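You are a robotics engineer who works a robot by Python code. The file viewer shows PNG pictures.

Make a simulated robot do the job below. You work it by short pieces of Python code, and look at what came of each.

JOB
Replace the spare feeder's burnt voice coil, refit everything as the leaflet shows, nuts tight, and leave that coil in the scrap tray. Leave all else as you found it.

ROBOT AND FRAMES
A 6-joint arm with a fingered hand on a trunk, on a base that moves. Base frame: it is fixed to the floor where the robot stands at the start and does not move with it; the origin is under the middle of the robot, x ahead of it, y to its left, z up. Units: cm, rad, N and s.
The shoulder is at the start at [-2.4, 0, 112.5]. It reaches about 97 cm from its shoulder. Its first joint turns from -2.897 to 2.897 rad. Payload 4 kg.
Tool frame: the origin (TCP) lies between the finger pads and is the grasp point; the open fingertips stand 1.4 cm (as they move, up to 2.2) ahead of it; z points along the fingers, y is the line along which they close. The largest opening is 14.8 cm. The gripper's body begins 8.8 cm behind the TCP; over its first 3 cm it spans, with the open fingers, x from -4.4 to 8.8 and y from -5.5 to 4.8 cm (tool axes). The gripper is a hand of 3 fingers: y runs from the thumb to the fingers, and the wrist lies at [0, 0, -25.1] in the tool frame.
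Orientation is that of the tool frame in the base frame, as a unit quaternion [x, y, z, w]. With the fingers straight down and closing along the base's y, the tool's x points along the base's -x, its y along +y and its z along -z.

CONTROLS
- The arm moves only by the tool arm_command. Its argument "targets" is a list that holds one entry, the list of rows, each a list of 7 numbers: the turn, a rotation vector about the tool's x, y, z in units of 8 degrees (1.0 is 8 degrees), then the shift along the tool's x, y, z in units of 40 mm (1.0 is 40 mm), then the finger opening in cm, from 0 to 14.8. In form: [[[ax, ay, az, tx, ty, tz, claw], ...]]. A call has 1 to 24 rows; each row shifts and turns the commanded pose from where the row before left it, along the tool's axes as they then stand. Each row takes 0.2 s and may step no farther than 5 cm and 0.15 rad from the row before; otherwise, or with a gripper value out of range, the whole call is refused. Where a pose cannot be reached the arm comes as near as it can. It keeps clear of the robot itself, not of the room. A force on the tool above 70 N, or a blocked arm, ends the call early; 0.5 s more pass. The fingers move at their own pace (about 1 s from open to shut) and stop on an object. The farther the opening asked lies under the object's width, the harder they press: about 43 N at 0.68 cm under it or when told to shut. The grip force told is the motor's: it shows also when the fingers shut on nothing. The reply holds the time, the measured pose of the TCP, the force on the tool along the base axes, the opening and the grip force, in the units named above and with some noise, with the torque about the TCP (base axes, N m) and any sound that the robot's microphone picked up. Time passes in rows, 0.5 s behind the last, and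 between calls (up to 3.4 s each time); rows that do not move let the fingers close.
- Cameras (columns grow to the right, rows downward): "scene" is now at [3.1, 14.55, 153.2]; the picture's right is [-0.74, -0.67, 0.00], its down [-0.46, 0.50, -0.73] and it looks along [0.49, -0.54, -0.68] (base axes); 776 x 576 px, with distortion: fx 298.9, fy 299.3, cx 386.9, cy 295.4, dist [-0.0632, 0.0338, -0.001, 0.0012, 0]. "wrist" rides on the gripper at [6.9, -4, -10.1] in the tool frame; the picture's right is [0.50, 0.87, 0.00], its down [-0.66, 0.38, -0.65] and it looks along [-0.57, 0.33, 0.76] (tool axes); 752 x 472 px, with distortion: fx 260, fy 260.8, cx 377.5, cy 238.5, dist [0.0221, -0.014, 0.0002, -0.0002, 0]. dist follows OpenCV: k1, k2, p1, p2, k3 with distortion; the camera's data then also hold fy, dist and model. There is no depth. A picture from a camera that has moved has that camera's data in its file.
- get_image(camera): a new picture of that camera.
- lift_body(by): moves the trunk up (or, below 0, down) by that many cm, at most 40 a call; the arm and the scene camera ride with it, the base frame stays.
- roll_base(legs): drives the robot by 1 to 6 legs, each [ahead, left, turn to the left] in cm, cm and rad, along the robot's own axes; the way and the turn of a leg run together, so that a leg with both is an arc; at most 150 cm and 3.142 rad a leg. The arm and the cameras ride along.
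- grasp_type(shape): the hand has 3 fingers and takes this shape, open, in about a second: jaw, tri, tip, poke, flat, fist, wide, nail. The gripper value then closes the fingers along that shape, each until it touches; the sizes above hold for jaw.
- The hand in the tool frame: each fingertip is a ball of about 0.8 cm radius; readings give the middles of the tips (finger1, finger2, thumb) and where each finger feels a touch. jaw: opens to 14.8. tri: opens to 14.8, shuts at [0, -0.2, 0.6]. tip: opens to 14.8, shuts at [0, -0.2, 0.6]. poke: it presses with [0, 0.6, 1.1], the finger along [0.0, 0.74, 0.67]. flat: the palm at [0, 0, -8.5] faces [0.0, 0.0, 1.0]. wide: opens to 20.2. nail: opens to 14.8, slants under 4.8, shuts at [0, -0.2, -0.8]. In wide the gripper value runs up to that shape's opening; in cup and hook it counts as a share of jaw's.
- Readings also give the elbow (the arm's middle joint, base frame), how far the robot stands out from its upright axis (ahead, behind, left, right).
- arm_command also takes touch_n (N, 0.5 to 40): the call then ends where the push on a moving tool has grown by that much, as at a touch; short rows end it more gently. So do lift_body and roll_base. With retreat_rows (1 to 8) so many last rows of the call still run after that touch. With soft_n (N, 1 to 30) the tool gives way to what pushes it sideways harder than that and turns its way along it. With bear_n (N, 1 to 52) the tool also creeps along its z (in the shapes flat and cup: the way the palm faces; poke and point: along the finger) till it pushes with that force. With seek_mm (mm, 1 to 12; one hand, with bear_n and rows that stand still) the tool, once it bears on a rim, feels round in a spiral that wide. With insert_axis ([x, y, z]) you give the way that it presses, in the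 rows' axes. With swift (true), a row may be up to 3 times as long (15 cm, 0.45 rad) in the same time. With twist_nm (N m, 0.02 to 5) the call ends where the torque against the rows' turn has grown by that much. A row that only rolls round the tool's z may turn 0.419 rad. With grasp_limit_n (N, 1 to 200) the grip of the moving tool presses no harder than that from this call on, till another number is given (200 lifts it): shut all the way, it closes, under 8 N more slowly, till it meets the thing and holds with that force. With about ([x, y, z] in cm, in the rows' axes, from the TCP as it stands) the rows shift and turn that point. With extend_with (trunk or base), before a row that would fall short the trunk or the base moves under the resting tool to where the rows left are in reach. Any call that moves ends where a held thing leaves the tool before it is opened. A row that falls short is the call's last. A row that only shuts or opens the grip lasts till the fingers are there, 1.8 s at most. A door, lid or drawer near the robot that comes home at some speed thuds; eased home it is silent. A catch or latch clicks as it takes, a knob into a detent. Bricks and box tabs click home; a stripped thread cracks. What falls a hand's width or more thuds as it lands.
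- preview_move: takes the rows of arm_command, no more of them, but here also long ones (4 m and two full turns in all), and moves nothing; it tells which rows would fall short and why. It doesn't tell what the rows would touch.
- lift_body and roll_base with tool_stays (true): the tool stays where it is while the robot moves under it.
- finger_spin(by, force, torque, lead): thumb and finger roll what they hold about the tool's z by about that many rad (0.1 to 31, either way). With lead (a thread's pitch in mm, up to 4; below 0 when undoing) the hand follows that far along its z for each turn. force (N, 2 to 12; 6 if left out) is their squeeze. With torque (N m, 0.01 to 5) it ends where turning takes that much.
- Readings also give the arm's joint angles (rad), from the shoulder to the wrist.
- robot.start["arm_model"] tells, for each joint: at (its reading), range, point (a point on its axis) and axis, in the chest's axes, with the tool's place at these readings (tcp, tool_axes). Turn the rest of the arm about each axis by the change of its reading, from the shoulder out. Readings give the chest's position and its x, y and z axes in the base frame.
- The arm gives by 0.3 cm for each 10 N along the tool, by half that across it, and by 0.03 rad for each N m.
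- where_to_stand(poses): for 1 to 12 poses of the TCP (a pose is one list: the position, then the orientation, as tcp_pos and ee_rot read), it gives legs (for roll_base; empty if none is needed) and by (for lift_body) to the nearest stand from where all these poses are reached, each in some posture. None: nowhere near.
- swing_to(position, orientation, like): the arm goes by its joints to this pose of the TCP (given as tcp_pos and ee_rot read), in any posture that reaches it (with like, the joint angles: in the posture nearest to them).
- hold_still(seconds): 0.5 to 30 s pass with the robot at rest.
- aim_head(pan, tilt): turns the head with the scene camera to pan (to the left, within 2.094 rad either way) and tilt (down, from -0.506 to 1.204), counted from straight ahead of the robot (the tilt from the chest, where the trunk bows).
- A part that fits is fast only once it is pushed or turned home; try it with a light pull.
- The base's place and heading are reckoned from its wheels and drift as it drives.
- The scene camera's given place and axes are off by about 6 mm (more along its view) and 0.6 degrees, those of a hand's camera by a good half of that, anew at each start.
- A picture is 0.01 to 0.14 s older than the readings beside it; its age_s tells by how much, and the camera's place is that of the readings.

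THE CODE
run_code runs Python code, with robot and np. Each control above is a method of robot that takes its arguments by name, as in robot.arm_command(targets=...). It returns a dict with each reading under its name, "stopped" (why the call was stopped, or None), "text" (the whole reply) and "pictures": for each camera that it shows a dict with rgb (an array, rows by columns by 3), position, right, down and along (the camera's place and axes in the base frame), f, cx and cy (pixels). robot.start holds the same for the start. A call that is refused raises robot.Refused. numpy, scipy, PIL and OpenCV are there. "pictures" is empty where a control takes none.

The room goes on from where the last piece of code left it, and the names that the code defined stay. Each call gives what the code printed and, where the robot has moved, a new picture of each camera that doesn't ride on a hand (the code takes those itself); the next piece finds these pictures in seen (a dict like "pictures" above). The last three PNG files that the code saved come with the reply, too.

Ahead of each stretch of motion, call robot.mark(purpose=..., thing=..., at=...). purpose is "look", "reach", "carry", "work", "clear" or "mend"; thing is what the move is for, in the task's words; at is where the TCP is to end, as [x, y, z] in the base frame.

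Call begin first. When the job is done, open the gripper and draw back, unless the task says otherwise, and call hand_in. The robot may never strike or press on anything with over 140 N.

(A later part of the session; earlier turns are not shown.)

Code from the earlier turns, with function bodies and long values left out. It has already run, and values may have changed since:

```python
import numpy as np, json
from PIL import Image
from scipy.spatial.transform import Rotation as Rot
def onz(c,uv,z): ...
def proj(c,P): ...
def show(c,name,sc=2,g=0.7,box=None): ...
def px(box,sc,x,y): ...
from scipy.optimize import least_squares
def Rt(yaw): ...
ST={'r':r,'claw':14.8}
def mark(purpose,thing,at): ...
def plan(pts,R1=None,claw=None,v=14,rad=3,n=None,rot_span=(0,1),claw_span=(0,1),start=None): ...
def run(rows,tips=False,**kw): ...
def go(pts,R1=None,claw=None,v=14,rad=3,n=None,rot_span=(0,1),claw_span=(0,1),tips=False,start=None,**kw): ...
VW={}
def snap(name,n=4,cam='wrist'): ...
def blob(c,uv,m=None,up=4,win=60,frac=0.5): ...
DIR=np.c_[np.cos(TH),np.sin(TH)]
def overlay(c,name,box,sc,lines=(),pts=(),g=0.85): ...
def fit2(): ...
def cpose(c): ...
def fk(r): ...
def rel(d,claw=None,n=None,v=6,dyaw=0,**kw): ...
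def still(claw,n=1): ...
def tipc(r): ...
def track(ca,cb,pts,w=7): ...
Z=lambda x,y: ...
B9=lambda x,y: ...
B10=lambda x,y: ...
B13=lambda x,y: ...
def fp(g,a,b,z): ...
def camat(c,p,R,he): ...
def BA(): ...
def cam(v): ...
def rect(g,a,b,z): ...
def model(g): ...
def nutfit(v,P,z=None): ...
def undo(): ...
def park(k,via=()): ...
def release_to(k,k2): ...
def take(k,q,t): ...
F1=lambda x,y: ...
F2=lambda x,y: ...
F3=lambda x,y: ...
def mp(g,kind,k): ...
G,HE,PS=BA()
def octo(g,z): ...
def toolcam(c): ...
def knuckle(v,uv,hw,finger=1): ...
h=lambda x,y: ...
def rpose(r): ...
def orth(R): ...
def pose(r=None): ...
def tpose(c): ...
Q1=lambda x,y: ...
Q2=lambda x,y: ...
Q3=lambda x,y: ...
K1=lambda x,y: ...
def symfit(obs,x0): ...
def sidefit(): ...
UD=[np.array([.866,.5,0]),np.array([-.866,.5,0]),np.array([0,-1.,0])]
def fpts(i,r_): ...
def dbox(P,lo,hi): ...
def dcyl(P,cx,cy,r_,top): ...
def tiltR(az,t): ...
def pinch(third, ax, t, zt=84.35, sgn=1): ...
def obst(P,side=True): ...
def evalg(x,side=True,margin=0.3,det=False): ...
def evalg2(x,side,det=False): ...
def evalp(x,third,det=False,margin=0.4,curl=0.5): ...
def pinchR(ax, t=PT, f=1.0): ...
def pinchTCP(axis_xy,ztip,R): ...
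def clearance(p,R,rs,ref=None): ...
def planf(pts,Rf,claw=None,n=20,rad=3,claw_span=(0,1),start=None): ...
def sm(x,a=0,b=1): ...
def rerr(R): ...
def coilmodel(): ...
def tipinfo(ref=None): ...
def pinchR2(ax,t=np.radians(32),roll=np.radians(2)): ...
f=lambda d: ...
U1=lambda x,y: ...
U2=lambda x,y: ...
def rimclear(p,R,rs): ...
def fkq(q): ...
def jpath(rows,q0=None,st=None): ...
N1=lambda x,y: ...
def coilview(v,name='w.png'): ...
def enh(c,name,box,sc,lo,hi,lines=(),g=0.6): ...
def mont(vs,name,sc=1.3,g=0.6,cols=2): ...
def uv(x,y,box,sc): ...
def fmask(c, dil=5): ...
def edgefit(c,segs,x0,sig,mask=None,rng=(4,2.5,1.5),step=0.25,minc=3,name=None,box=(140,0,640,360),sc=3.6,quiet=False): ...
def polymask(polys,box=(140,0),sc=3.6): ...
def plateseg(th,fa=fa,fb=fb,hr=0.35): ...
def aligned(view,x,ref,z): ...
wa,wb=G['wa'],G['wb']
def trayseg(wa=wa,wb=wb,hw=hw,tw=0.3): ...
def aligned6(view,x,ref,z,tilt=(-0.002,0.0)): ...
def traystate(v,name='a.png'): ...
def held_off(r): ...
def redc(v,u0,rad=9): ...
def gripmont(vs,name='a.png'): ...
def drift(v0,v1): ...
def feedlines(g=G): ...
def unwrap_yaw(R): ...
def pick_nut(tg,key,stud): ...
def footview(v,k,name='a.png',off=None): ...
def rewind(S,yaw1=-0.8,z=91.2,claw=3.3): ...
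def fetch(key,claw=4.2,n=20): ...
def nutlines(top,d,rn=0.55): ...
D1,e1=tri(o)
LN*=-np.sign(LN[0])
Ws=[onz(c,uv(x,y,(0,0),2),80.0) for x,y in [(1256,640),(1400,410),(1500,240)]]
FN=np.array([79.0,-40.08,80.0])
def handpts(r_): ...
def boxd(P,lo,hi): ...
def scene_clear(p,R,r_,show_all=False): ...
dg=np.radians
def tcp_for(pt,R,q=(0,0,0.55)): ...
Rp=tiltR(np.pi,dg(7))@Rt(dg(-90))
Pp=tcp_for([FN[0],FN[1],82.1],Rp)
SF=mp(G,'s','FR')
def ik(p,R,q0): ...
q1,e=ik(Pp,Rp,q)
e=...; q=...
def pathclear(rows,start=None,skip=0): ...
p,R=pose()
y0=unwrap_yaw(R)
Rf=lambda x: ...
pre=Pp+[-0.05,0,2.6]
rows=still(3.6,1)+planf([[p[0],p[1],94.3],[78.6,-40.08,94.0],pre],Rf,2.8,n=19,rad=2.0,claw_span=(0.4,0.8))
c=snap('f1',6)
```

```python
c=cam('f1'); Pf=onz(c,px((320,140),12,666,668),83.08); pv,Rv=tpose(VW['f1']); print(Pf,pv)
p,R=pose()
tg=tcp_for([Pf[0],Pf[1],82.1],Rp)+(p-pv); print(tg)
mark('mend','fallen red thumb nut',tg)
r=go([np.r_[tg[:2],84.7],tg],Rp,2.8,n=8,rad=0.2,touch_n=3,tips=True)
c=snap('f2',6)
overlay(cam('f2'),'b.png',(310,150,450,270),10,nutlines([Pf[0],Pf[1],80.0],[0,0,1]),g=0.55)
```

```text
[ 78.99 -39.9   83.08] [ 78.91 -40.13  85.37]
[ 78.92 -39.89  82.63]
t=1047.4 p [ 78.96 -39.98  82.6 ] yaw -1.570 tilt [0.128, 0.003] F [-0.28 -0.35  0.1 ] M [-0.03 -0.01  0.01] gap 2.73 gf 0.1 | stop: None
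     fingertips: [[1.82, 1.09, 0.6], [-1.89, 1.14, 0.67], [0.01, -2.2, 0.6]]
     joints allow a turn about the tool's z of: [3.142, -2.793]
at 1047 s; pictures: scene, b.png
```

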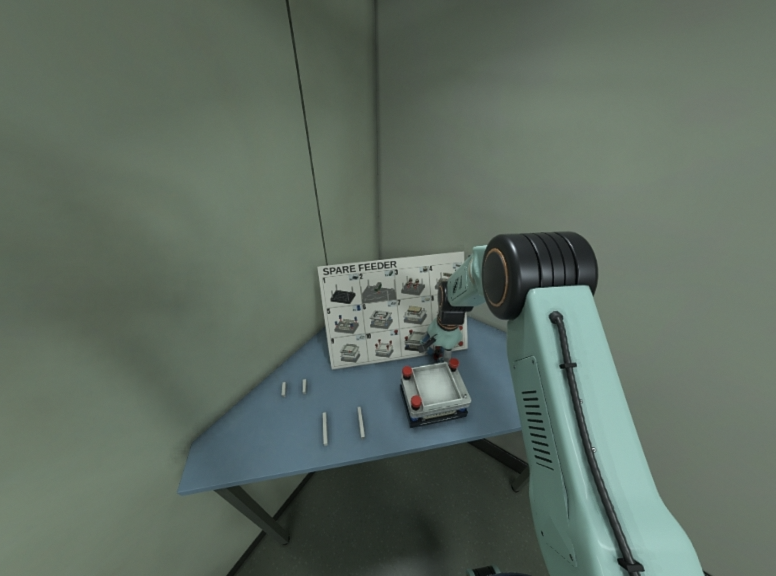

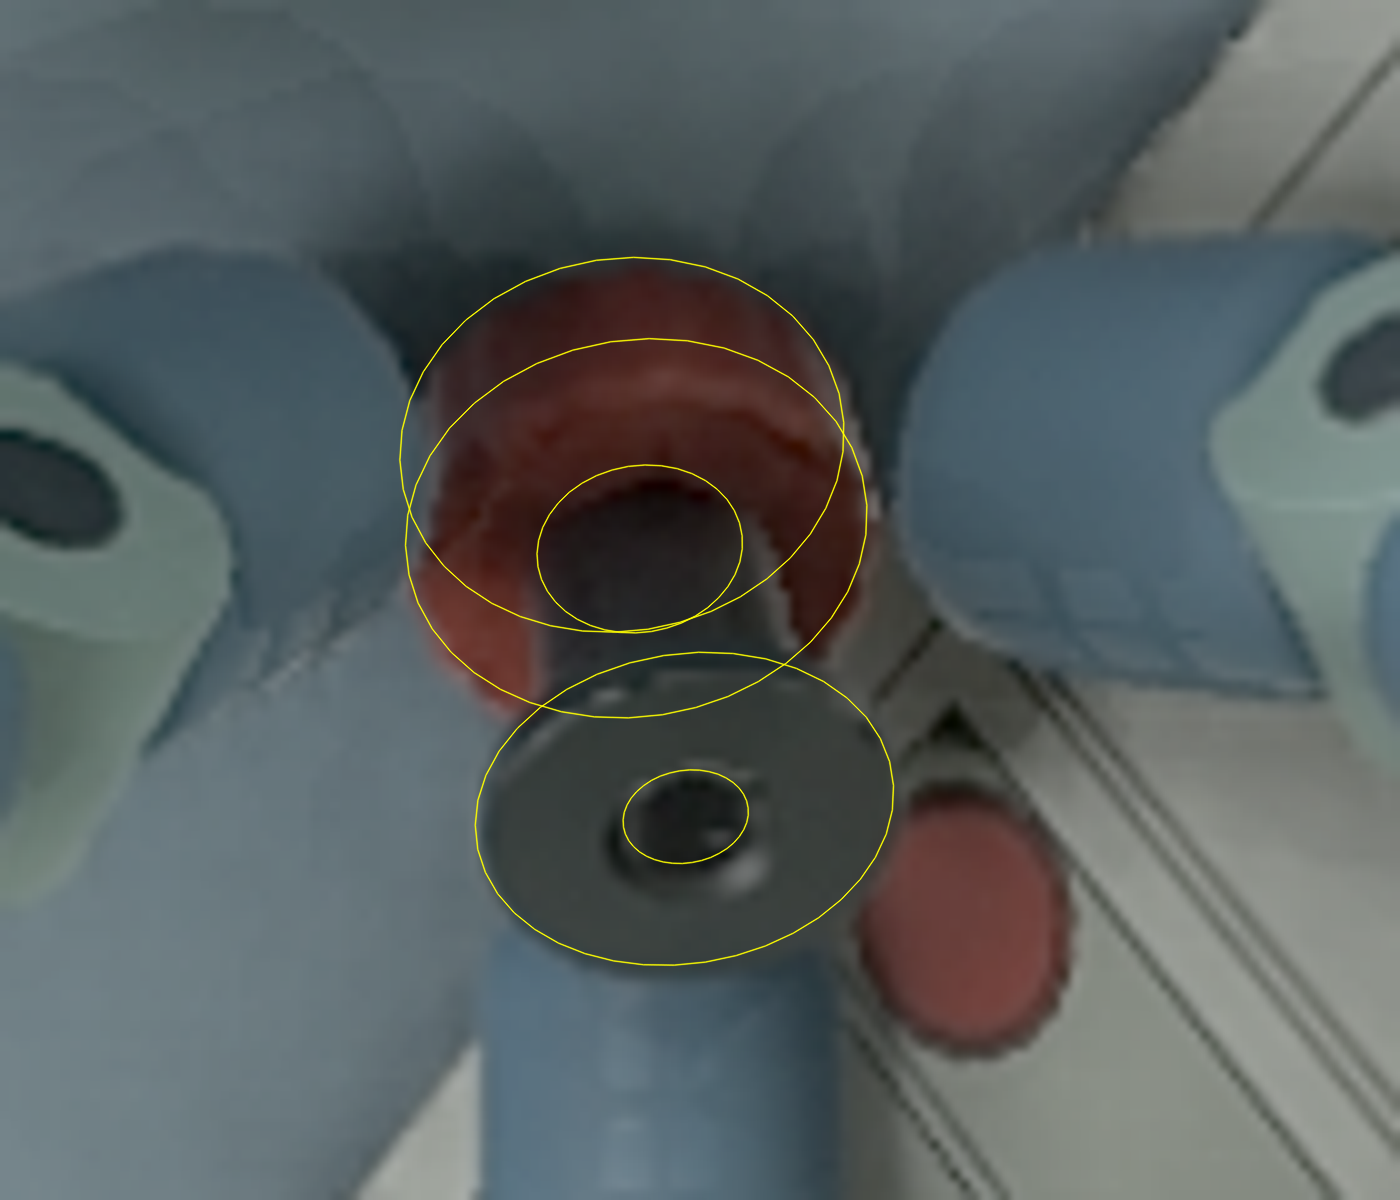

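```python
r=run(still(0,1),tips=True,grasp_limit_n=6)
c=snap('f3',6)
p,R=pose()
r=go([p+[-0.15,0,1.0]],R,n=4,tips=True,touch_n=4)
c=snap('f4',6); drift('f3','f4')
ims=[np.array(Image.fromarray((np.clip(VW[v]['rgb'][150:270,310:450]/255.,0,1)**0.5*255).astype(np.uint8)).resize((910,780),Image.BICUBIC)) for v in ('f3','f4')]
Image.fromarray(np.hstack(ims)).save('a.png')
```

```text
t=1048.7 p [ 78.91 -39.98  82.66] yaw -1.570 tilt [0.129, 0.003] F [-0.05 -0.13  1.1 ] M [-0.06  0.01  0.02] gap 1.0 gf 3.9 | stop: None
     mean force: [-0.24, 0.12, 0.31]
     fingertips: [[1.03, 0.59, 0.56], [-1.09, 0.58, 0.61], [-0.03, -1.18, 0.5]]
     touch: [[0.56, 0.48, 0.72], [-0.78, 0.39, 1.02], [-0.08, -0.73, 0.97]]
     joints allow a turn about the tool's z of: [3.142, -2.793]
t=1049.9 p [ 78.73 -39.9   83.58] yaw -1.570 tilt [0.129, 0.003] F [ 0.02 -0.76 -0.2 ] M [ 0.02 -0.02 -0.02] gap 1.01 gf 4.4 | stop: None
     fingertips: [[1.03, 0.59, 0.56], [-1.09, 0.58, 0.61], [-0.03, -1.18, 0.5]]
     touch: [[0.66, 0.41, 0.78], [-0.74, 0.42, 0.87], [-0.11, -0.75, 0.74]]
     joints allow a turn about the tool's z of: [3.142, -2.793]
drift px {'knob': (0.16, -0.09), 'thumbDIP': (0.09, 0.04), 'f1DIP': (0.4, -0.2), 'thumbPIP': (0.11, 0.0), 'f1PIP': (1.1, -0.3)}
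at 1050 s; pictures: scene, a.png
```

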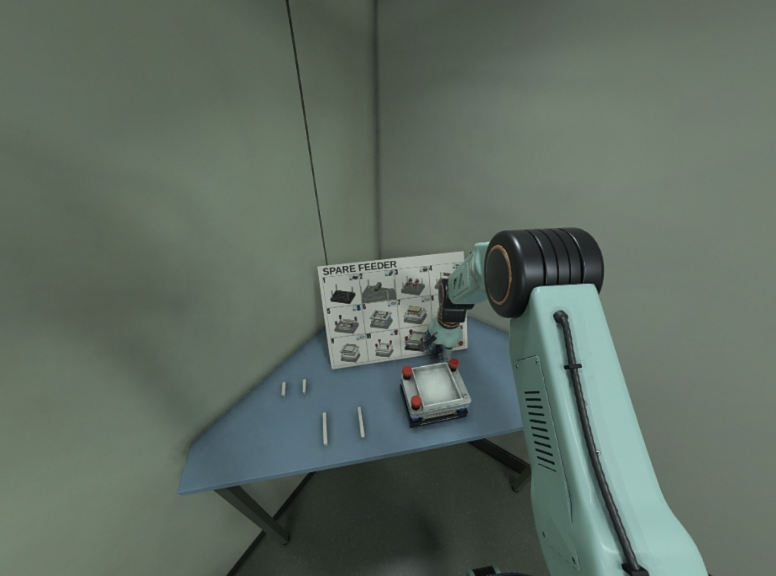

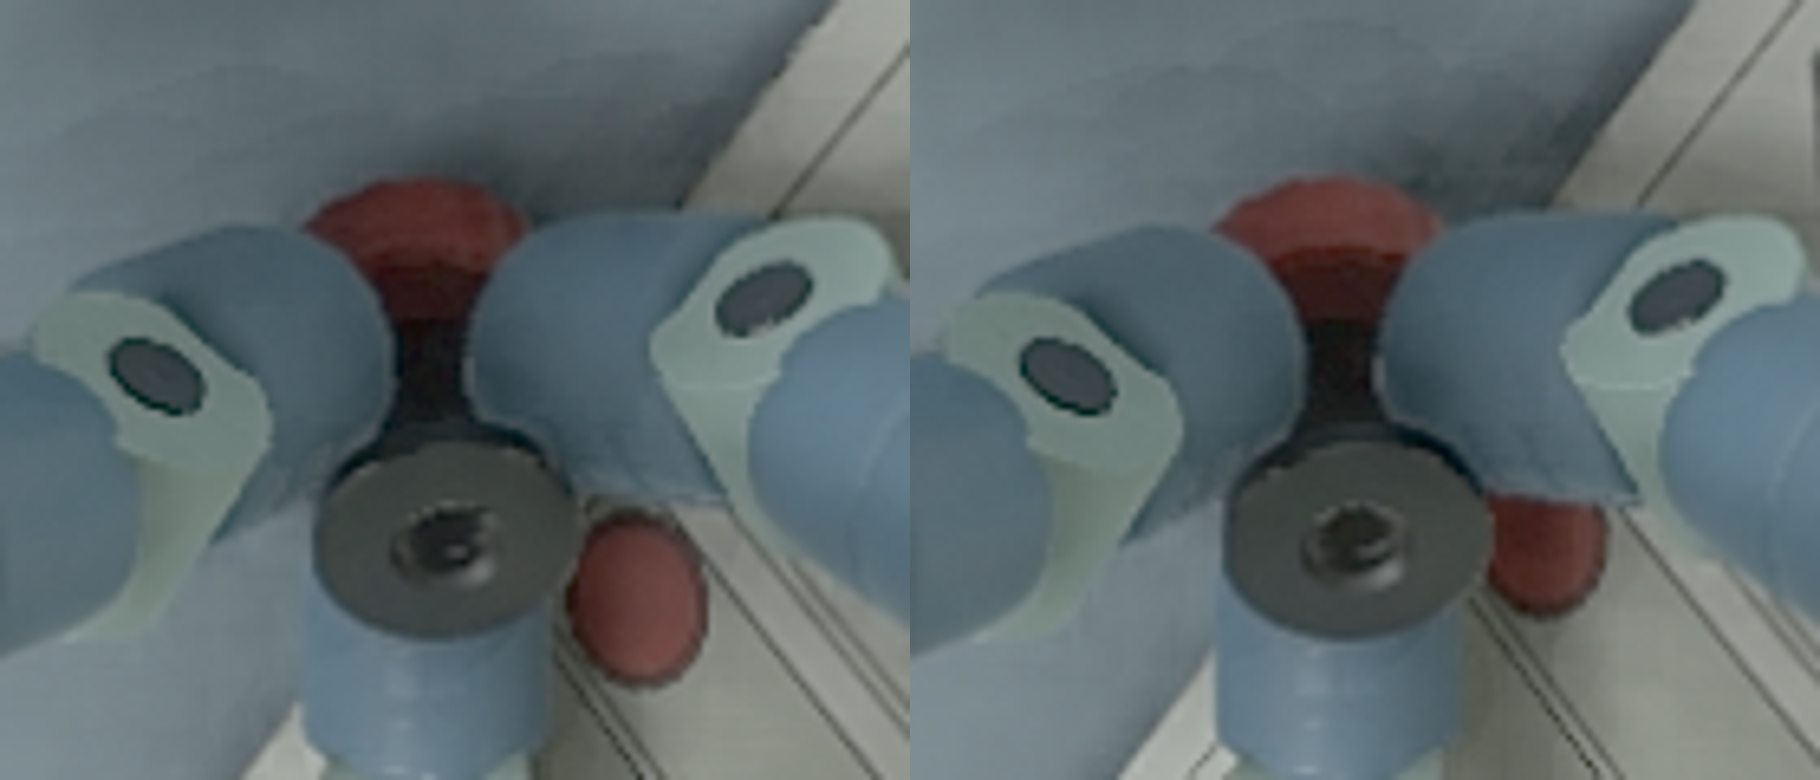

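```python
p,R=pose(); AZL=dg(255); BL_=dg(58)
Rl=tiltR(AZL,BL_)@Rt(AZL-dg(450)); Pl=tcp_for([65.0,-51.5,81.96],Rl)
def Rf(x):
    yaw=dg(-90)+(AZL-dg(450)-dg(-90))*sm(x,0.15,0.75)
    # lean toward the thumb fades out, lean away from the thumb grows
    b=-dg(7.3)+(BL_+dg(7.3))*sm(x,0.35,0.97)
    return tiltR(yaw+dg(90),b)@Rt(yaw)
pre=Pl+[0,0,1.3]
rows=planf([[78.3,-41.0,88.5],[76.0,-51.5,88.5],[66.0,-52,87],pre],Rf,0,n=24,rad=4)
print(pathclear(rows),max(np.linalg.norm(r_[:3])*dg(8) for r_ in rows),max(np.linalg.norm(r_[3:6])*4 for r_ in rows))
print(np.round(jpath(rows)[3::4],2))
print(robot.preview_move(targets=[rows])['text'])
```

```text
{'table': (1.49, 23), 'plates': (1.21, 2), 'wall': (1.9, 0), 'leaflet': (1.18, 0), 'BR': (1.18, 5), 'BL': (3.44, 0)} 0.1980013874535264 1.484167719581087
[[ 0.14  0.73  0.    1.57  0.07  0.59 -0.19]
 [ 0.19  0.67  0.    1.58 -0.01  0.63  0.26]
 [ 0.32  0.75  0.    1.42  0.1   0.88  0.74]
 [ 0.55  0.77  0.    1.52  0.59  1.01  0.79]
 [ 0.73  0.93  0.    1.54  0.88  1.25  0.49]
 [ 0.76  1.04  0.    1.47  0.94  1.38  0.43]]
every row is in reach
fingertips at the last pose, as now bent (base frame): [[38.3, -74.9, 82.8], [36.6, -73.4, 82.8], [38.0, -73.5, 84.4]]
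at 1050 s; pictures: scene
```

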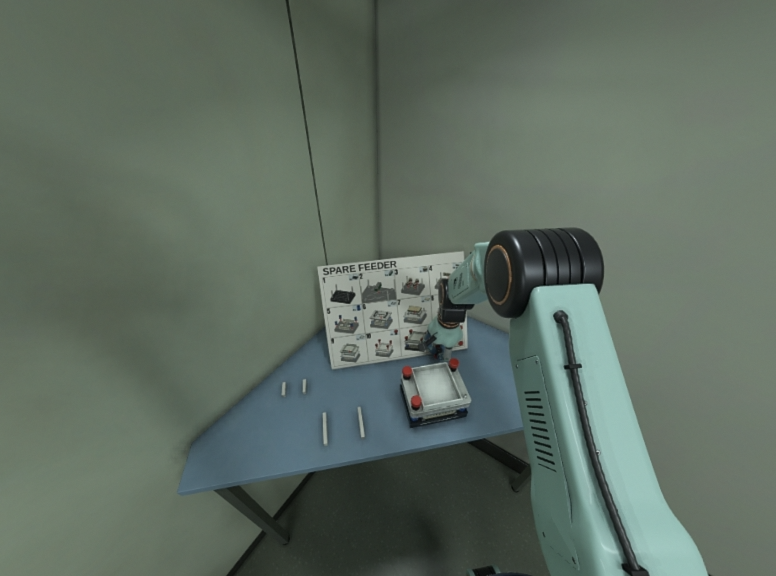

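```python
mark('mend','fallen red thumb nut',Pl)
r=run(rows,swift=True,tips=True)
c=snap('f5',6); drift('f4','f5'); show(c,'a.png',2,0.7); print(rerr(Rl))
p,R=pose(); print(scene_clear(p,R,1.3,True))
```

```text
t=1055.2 p [ 64.85 -52.01  83.61] yaw 2.873 tilt [0.224, 0.816] F [ 0.5  -1.09  0.4 ] M [-0.   -0.04  0.02] gap 0.94 gf 4.0 | stop: None
     fingertips: [[1.13, 0.73, 0.63], [-1.01, 0.65, 0.55], [-0.03, -1.18, 0.5]]
     touch: [[0.6, 0.5, 0.66], [-0.58, 0.47, 0.72], [-0.05, -0.56, 0.61]]
     joints allow a turn about the tool's z of: [2.443, -3.316]
drift px {'knob': (0.05, -0.0), 'thumbDIP': (4.81, 2.98), 'f1DIP': (0.73, -0.09), 'thumbPIP': (1.65, 0.19), 'f1PIP': (-0.32, 0.61)}
[-0.21  0.07 -0.38]
{'table': 1.64, 'plates': 8.87, 'wall': 11.89, 'leaflet': 14.54, 'room': 6.04, 'scrap': 6.75, 'BR': 10.23, 'FL': 21.99, 'BL': 21.97}
at 1055 s; pictures: scene, a.png
```

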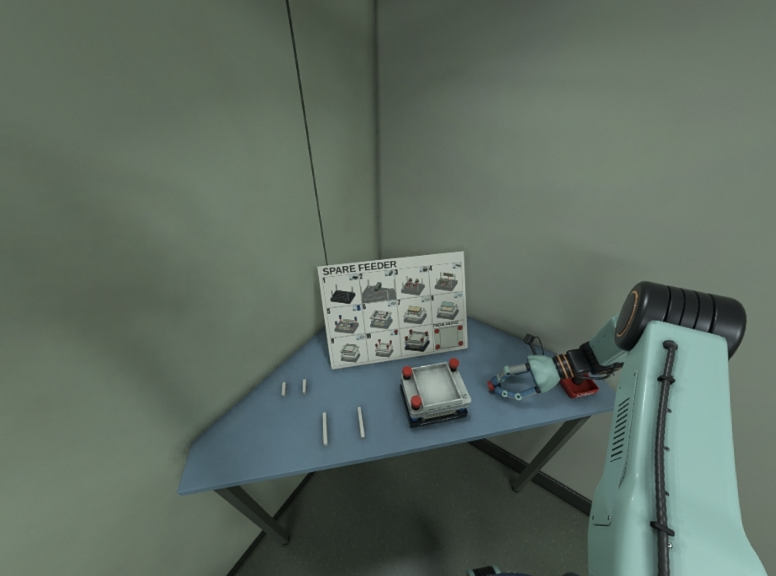

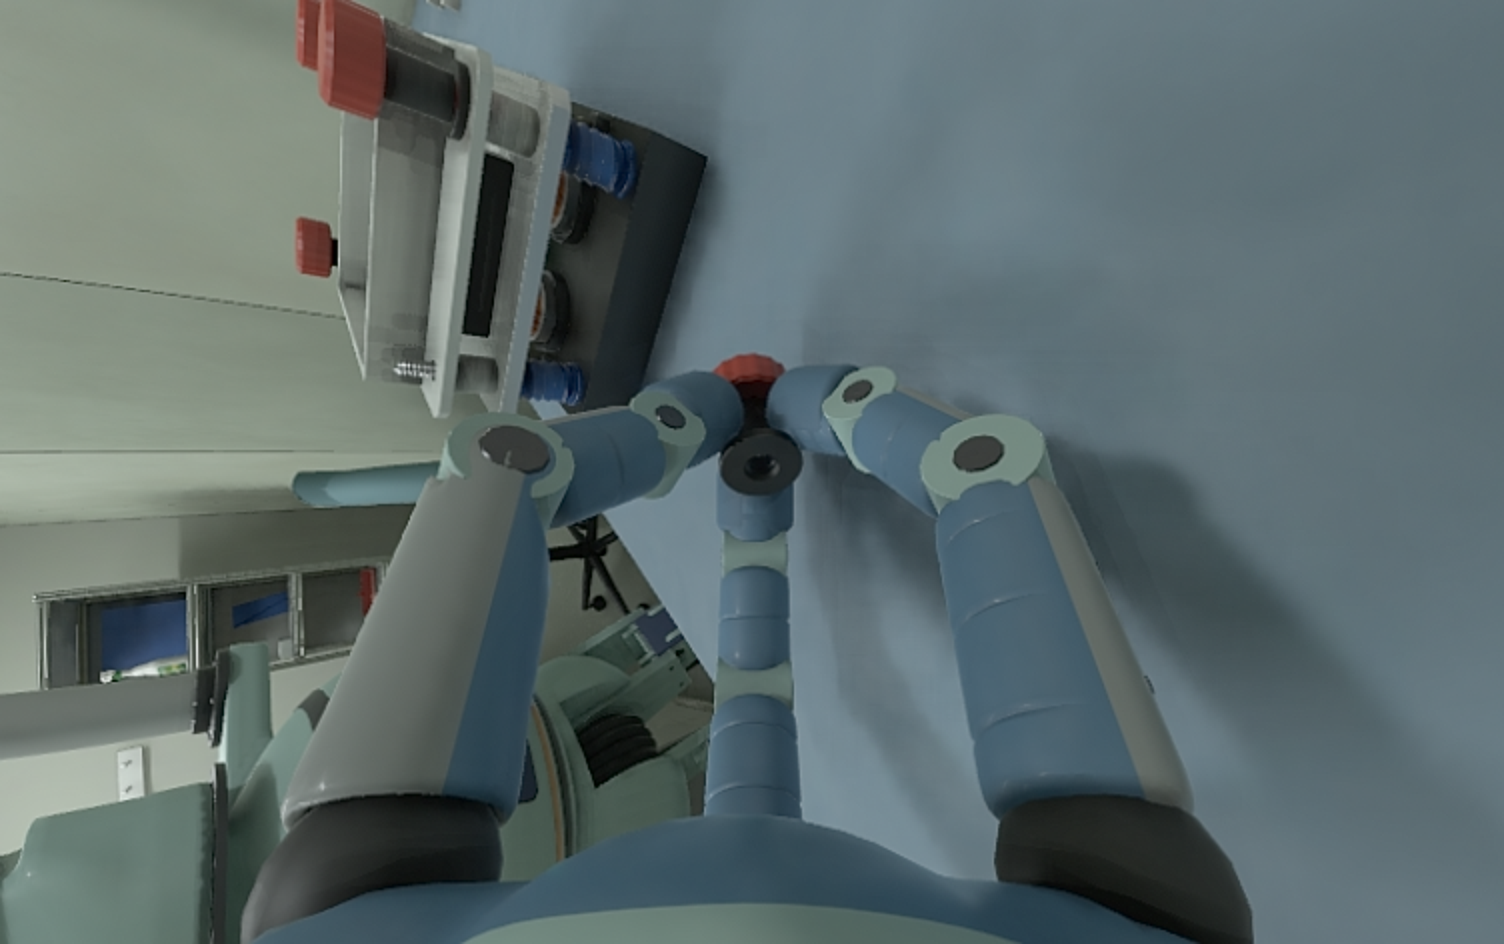

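```python
p,R=pose()
r=go([[p[0],p[1],82.1]],Rl,n=8,touch_n=1.8,tips=True)
c=snap('f6',6); p,R=pose(); print(scene_clear(p,R,2.2,True)['table'])
show(c,'a.png',7,0.5,(300,140,470,280))
show(VW['f5'],'b.png',7,0.55,(130,0,370,220))
```

```text
t=1057.2 p [ 64.76 -51.94  82.32] yaw 2.882 tilt [0.216, 0.818] F [-1.61 -0.08  0.4 ] M [ 0.07  0.03 -0.02] gap 0.76 gf 4.1 | stop: stopped in row 8: the force on the tool changed by as much as was asked; the commanded pose now lies on the row's line, as far along as the tool got
     fingertips: [[1.13, 0.73, 0.63], [-0.95, 0.57, 0.61], [-0.02, -1.16, 0.59]]
     touch: [[0.6, 0.52, 0.59], [-0.64, 0.31, 0.7], [0.1, -0.59, 0.7]]
     joints allow a turn about the tool's z of: [2.443, -3.316]
     stopped in row 8: the force on the tool changed by as much as was asked; the commanded pose now lies on the row's line, as far along as the tool got
0.2
at 1057 s; pictures: scene, a.png, b.png
```

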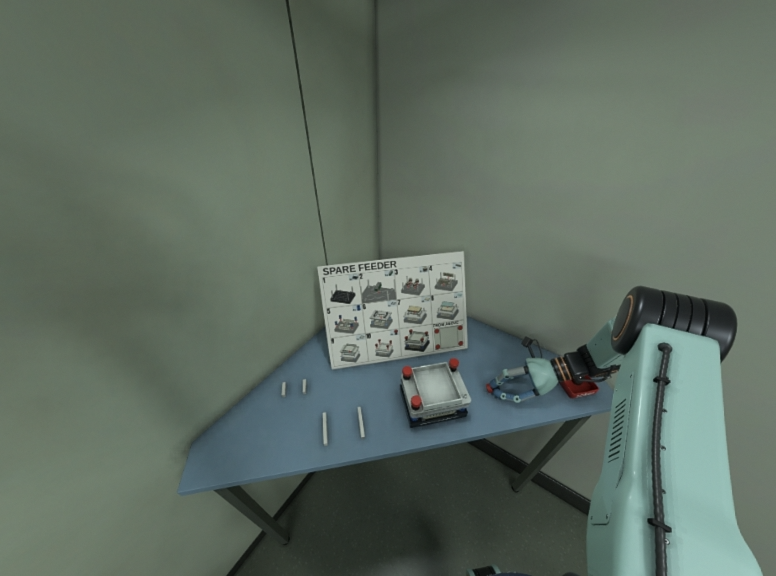

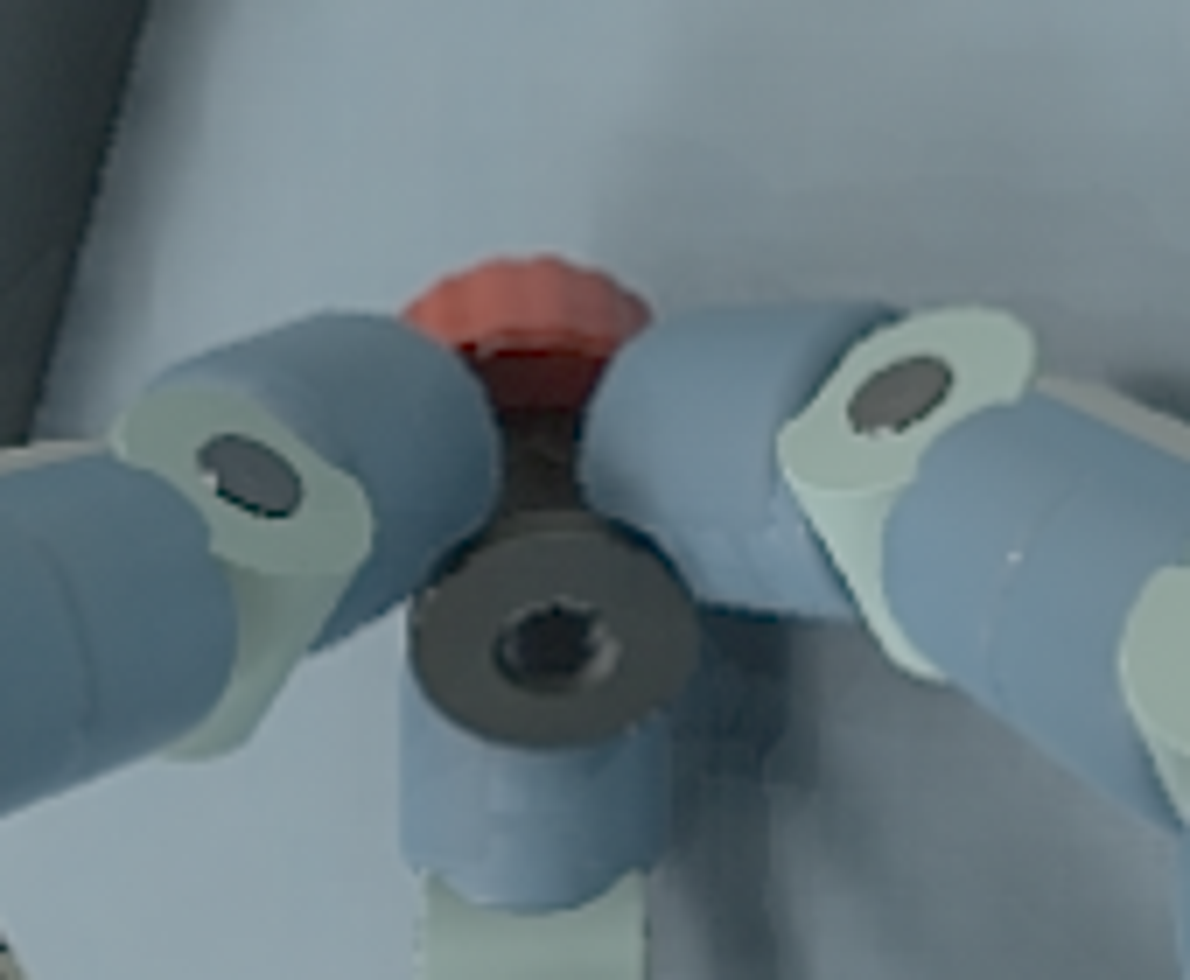

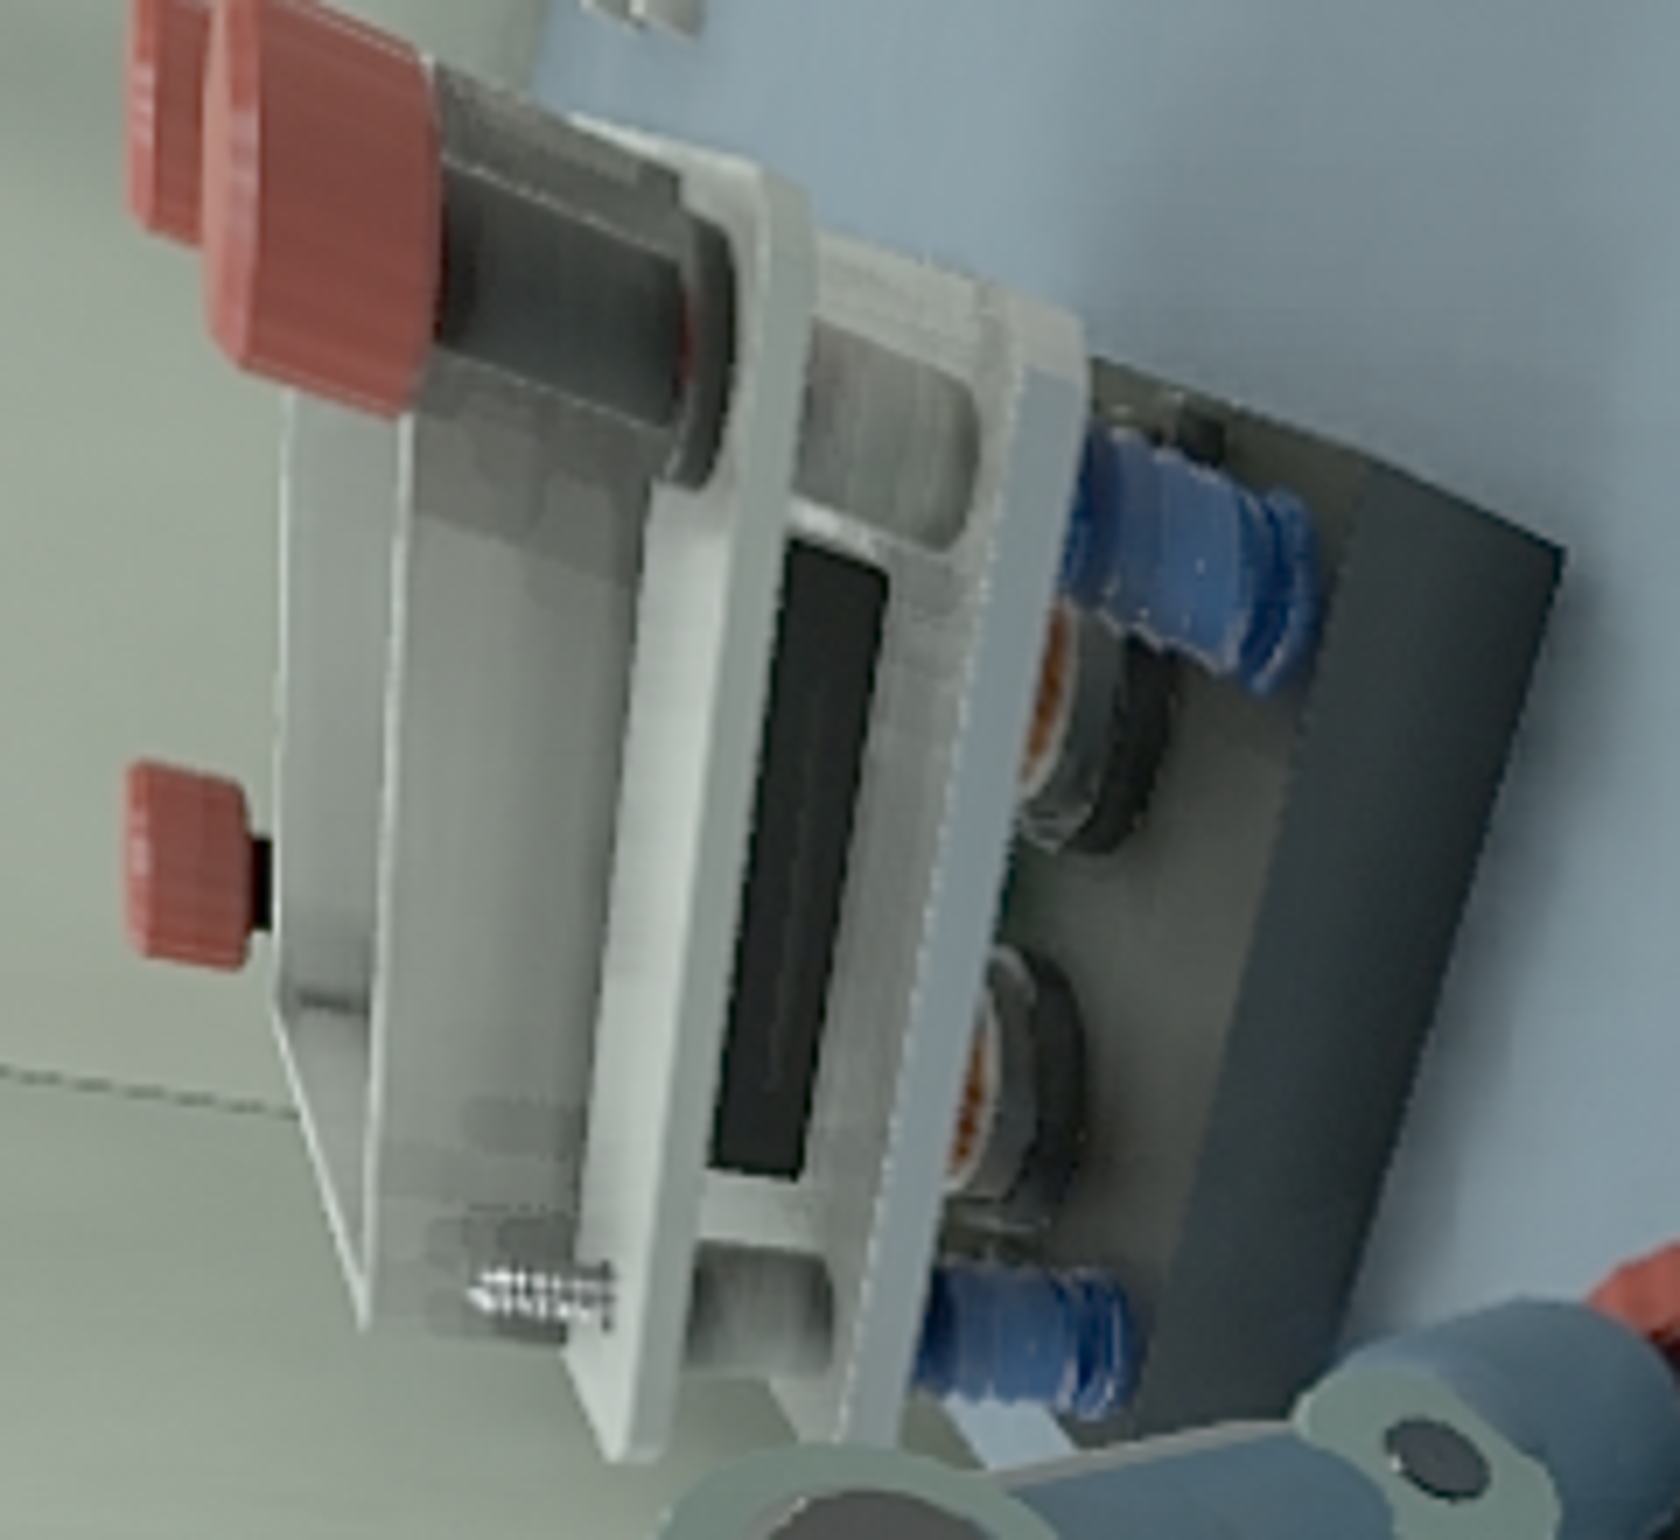

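```python
p,R=pose()
rows=plan([p+[-0.02,0,0.06]],Rl,0,n=5)
for r_,c_ in zip(rows,(1.2,1.6,2.0,2.4,2.8)): r_[6]=c_
r=run(rows,tips=True)
c=snap('f7',6); show(c,'a.png',7,0.5,(300,140,470,280))
```

```text
t=1058.8 p [ 64.83 -51.93  82.38] yaw 2.883 tilt [0.217, 0.823] F [-0.17  0.36 -1.2 ] M [0.   0.   0.01] gap 2.69 gf 0.2 | stop: None
     fingertips: [[1.94, 1.11, 0.6], [-1.88, 1.13, 0.57], [-0.04, -2.22, 0.61]]
     joints allow a turn about the tool's z of: [2.443, -3.316]
at 1059 s; pictures: scene, a.png
```

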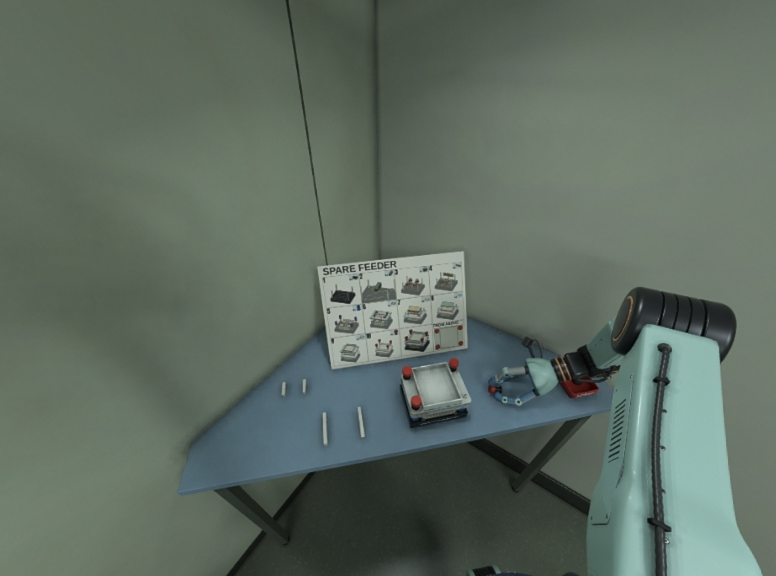

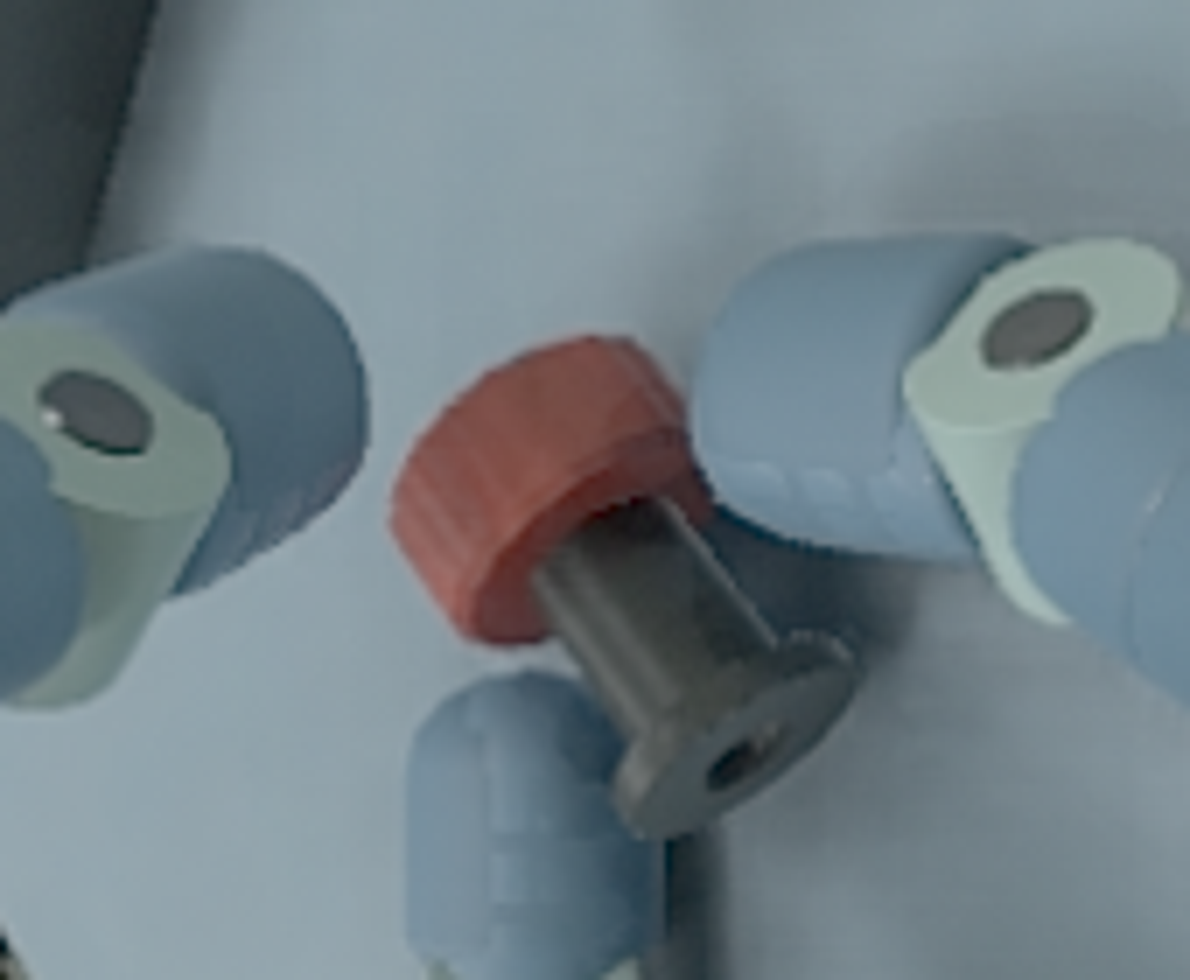

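```python
def nutlines(top,d,rn=0.56):
    d=np.array(d,float); d/=np.linalg.norm(d); a=np.cross(d,[1,0,0] if abs(d[0])<.9 else [0,1,0]); a/=np.linalg.norm(a); b=np.cross(d,a); th=np.linspace(0,2*np.pi,41)[:,None]
    ring=lambda s,r:np.array(top)+s*d+r*(np.cos(th)*a+np.sin(th)*b)
    return [ring(0.0,1.08),ring(0.17,1.22),ring(0.98,1.22),ring(1.15,rn),ring(3.1,1.0),ring(3.1,0.3)]
def lying(x,tl=0.11):
    return np.array([x[0],x[1],80+1.33]),np.array([np.cos(x[2])*np.cos(tl),np.sin(x[2])*np.cos(tl),-np.sin(tl)])
def knobsup(c,top,d):
    L=np.concatenate(nutlines(top,d)[:3]+[nutlines(top,d)[0]+1.15*np.array(d)]); return (proj(c,L)@DIR.T).max(0)
def lyingfit(v,x0,foot=None,name='a.png'):
    c=cam(v); top,d=lying(x0); s=(blob(c,proj(c,top+0.55*d)[0])@DIR.T).max(0)
    def f(x):
        top,d=lying(x); e=knobsup(c,top,d)-0.5-s
        return np.r_[e,3*(proj(c,top+3.1*d)[0]-foot)] if foot is not None else e
    q=least_squares(f,np.array(x0,float),loss='soft_l1',f_scale=0.5); top,d=lying(q.x)
    print('top',top,'azimuth %.1f'%np.degrees(q.x[2]),'rms %.2f'%np.sqrt(np.mean(q.fun**2)))
    u=proj(c,top+1.5*d)[0].round().astype(int); overlay(c,name,(u[0]-55,u[1]-50,u[0]+55,u[1]+50),11,nutlines(top,d),g=0.5); return q.x
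xl=lyingfit('f7',[65.5,-49.8,dg(255)],np.array(px((300,140),7,745,760)))
```

```text
top [ 65.1  -50.02  81.33] azimuth 254.9 rms 2.65
at 1059 s; pictures: a.png
```

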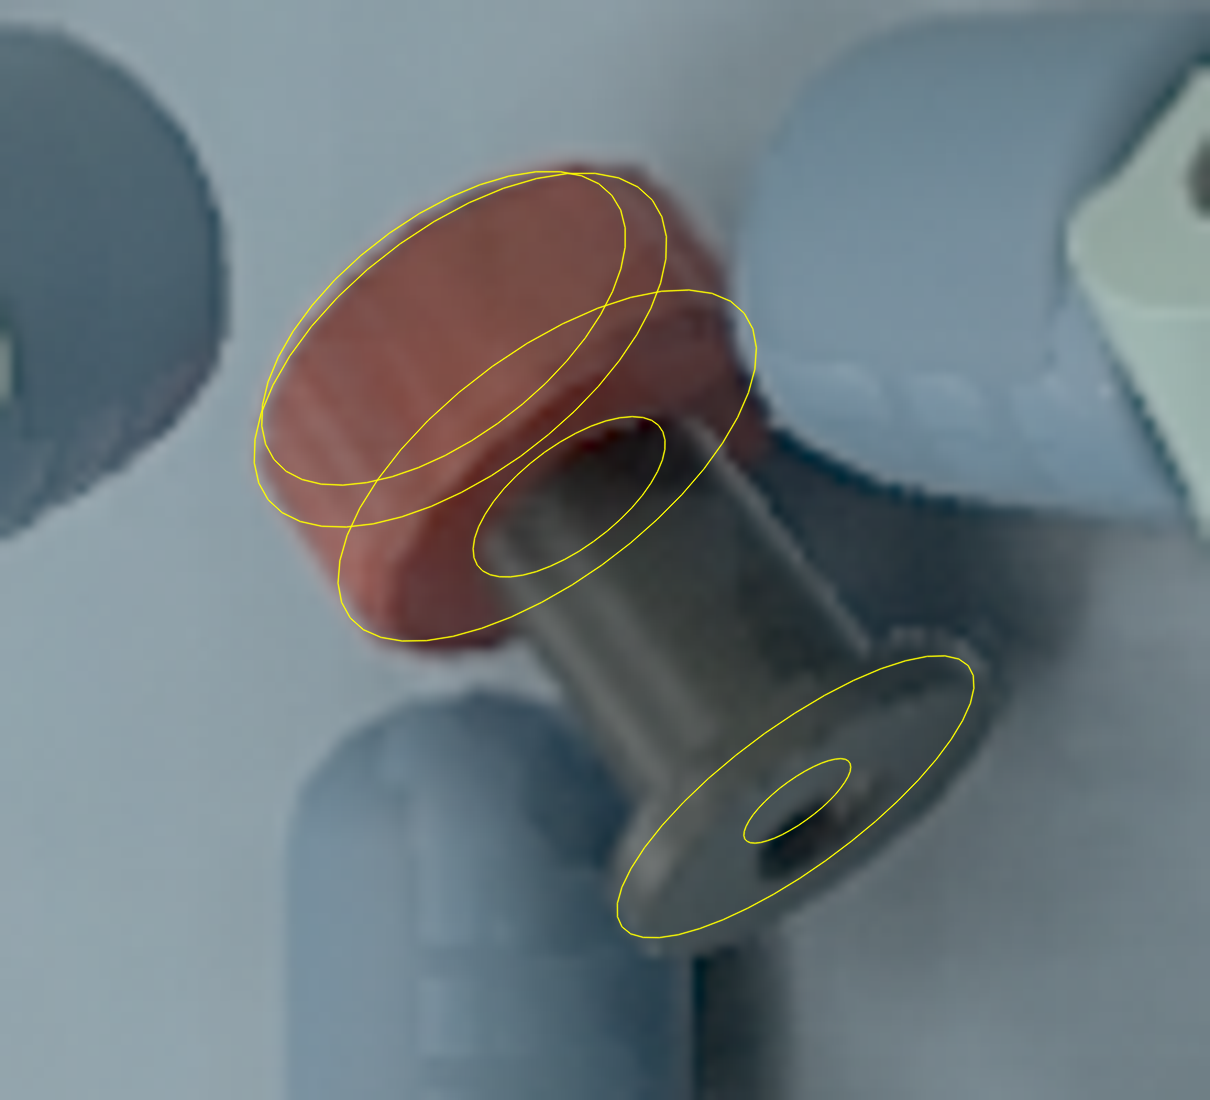

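```python
p,R=pose(); top,d=lying(xl); top=top+[-0.03,-0.1,0]
GAM=dg(5)
def lie_grasp(top,d,zc=81.15):
    az=np.arctan2(d[1],d[0])%(2*np.pi); Rg=tiltR(az,-GAM)@Rt(az-dg(450)); c0=top+1.0*d
    return tcp_for([c0[0],c0[1],zc],Rg),Rg
Pg,Rg=lie_grasp(top,d); print(Pg,scene_clear(Pg,Rg,2.7))
Rf=lambda x:tiltR(AZL,BL_+(-GAM-BL_)*sm(x,0.25,1))@Rt(AZL-dg(450))
rows=planf([p+[0,0,3.2],Pg+[0,0,3.3]],Rf,3.9,n=16,rad=0.8,claw_span=(0.1,0.9))
print(pathclear(rows),max(np.linalg.norm(r_[:3])*dg(8) for r_ in rows))
pp,RR=p.copy(),R.copy()
for i,r_ in enumerate(rows):
    pp=pp+RR@np.array(r_[3:6])*4; RR=RR@Rot.from_rotvec(np.array(r_[:3])*np.radians(8)).as_matrix()
    Hh=handpts((r_[6]+1.6)/2); P=Hh[:,:3]@RR.T+pp-top; s_=P@d; rr=np.linalg.norm(P-np.outer(s_,d),axis=1)
    cyl=lambda a,b,r0:(np.hypot(np.maximum(rr-r0,0),np.maximum(np.maximum(a-s_,s_-b),0))-Hh[:,3]+0.15).min()
    print(i,'%.2f'%pp[2],'%.2f %.2f %.2f'%(cyl(0,1.15,1.2),cyl(1.15,3,.56),cyl(2.95,3.2,1.0)),end=' | ')
```

```text
[ 64.82 -51.03  81.7 ] {'table': 0.06, 'plates': 2.89, 'room': 17.39}
{'table': (0.26, 0), 'plates': (2.91, 15), 'room': (5.87, 0), 'scrap': (5.77, 0), 'BR': (3.64, 15), 'wall': (5.56, 15)} 0.12250263885019465
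0 82.42 0.23 0.46 0.53 | 1 82.53 0.22 0.46 0.55 | 2 82.73 0.22 0.49 0.58 | 3 83.00 0.28 0.60 0.67 | 4 83.32 0.40 0.76 0.79 | 5 83.63 0.59 0.96 0.91 | 6 83.94 0.85 1.20 1.04 | 7 84.25 1.16 1.49 1.22 | 8 84.57 1.50 1.81 1.47 | 9 84.88 1.87 2.16 1.78 | 10 85.18 2.22 2.54 2.15 | 11 85.29 2.39 2.80 2.42 | 12 85.19 2.23 2.88 2.54 | 13 85.08 2.00 2.93 2.60 | 14 85.02 1.88 2.96 2.65 | 15 85.00 1.84 2.97 2.66 |
at 1059 s; pictures: none, as the robot has not moved
```

```python
mark('mend','fallen red thumb nut',Pg)
r=run(rows,tips=True)
c=snap('f8',6); show(c,'b.png',2,0.7)
xl2=lyingfit('f8',[top[0],top[1],dg(255)])
```

```text
t=1062.5 p [ 64.84 -51.12  84.99] yaw 2.875 tilt [-0.021, -0.088] F [-0.22  0.23  0.1 ] M [-0.01  0.    0.  ] gap 3.69 gf 0.0 | stop: None
     fingertips: [[2.3, 1.4, 0.54], [-2.29, 1.34, 0.61], [-0.04, -2.75, 0.6]]
     joints allow a turn about the tool's z of: [1.396, -4.538]
top [ 65.2  -50.24  81.33] azimuth 251.1 rms 0.80
at 1062 s; pictures: scene, b.png, a.png
```

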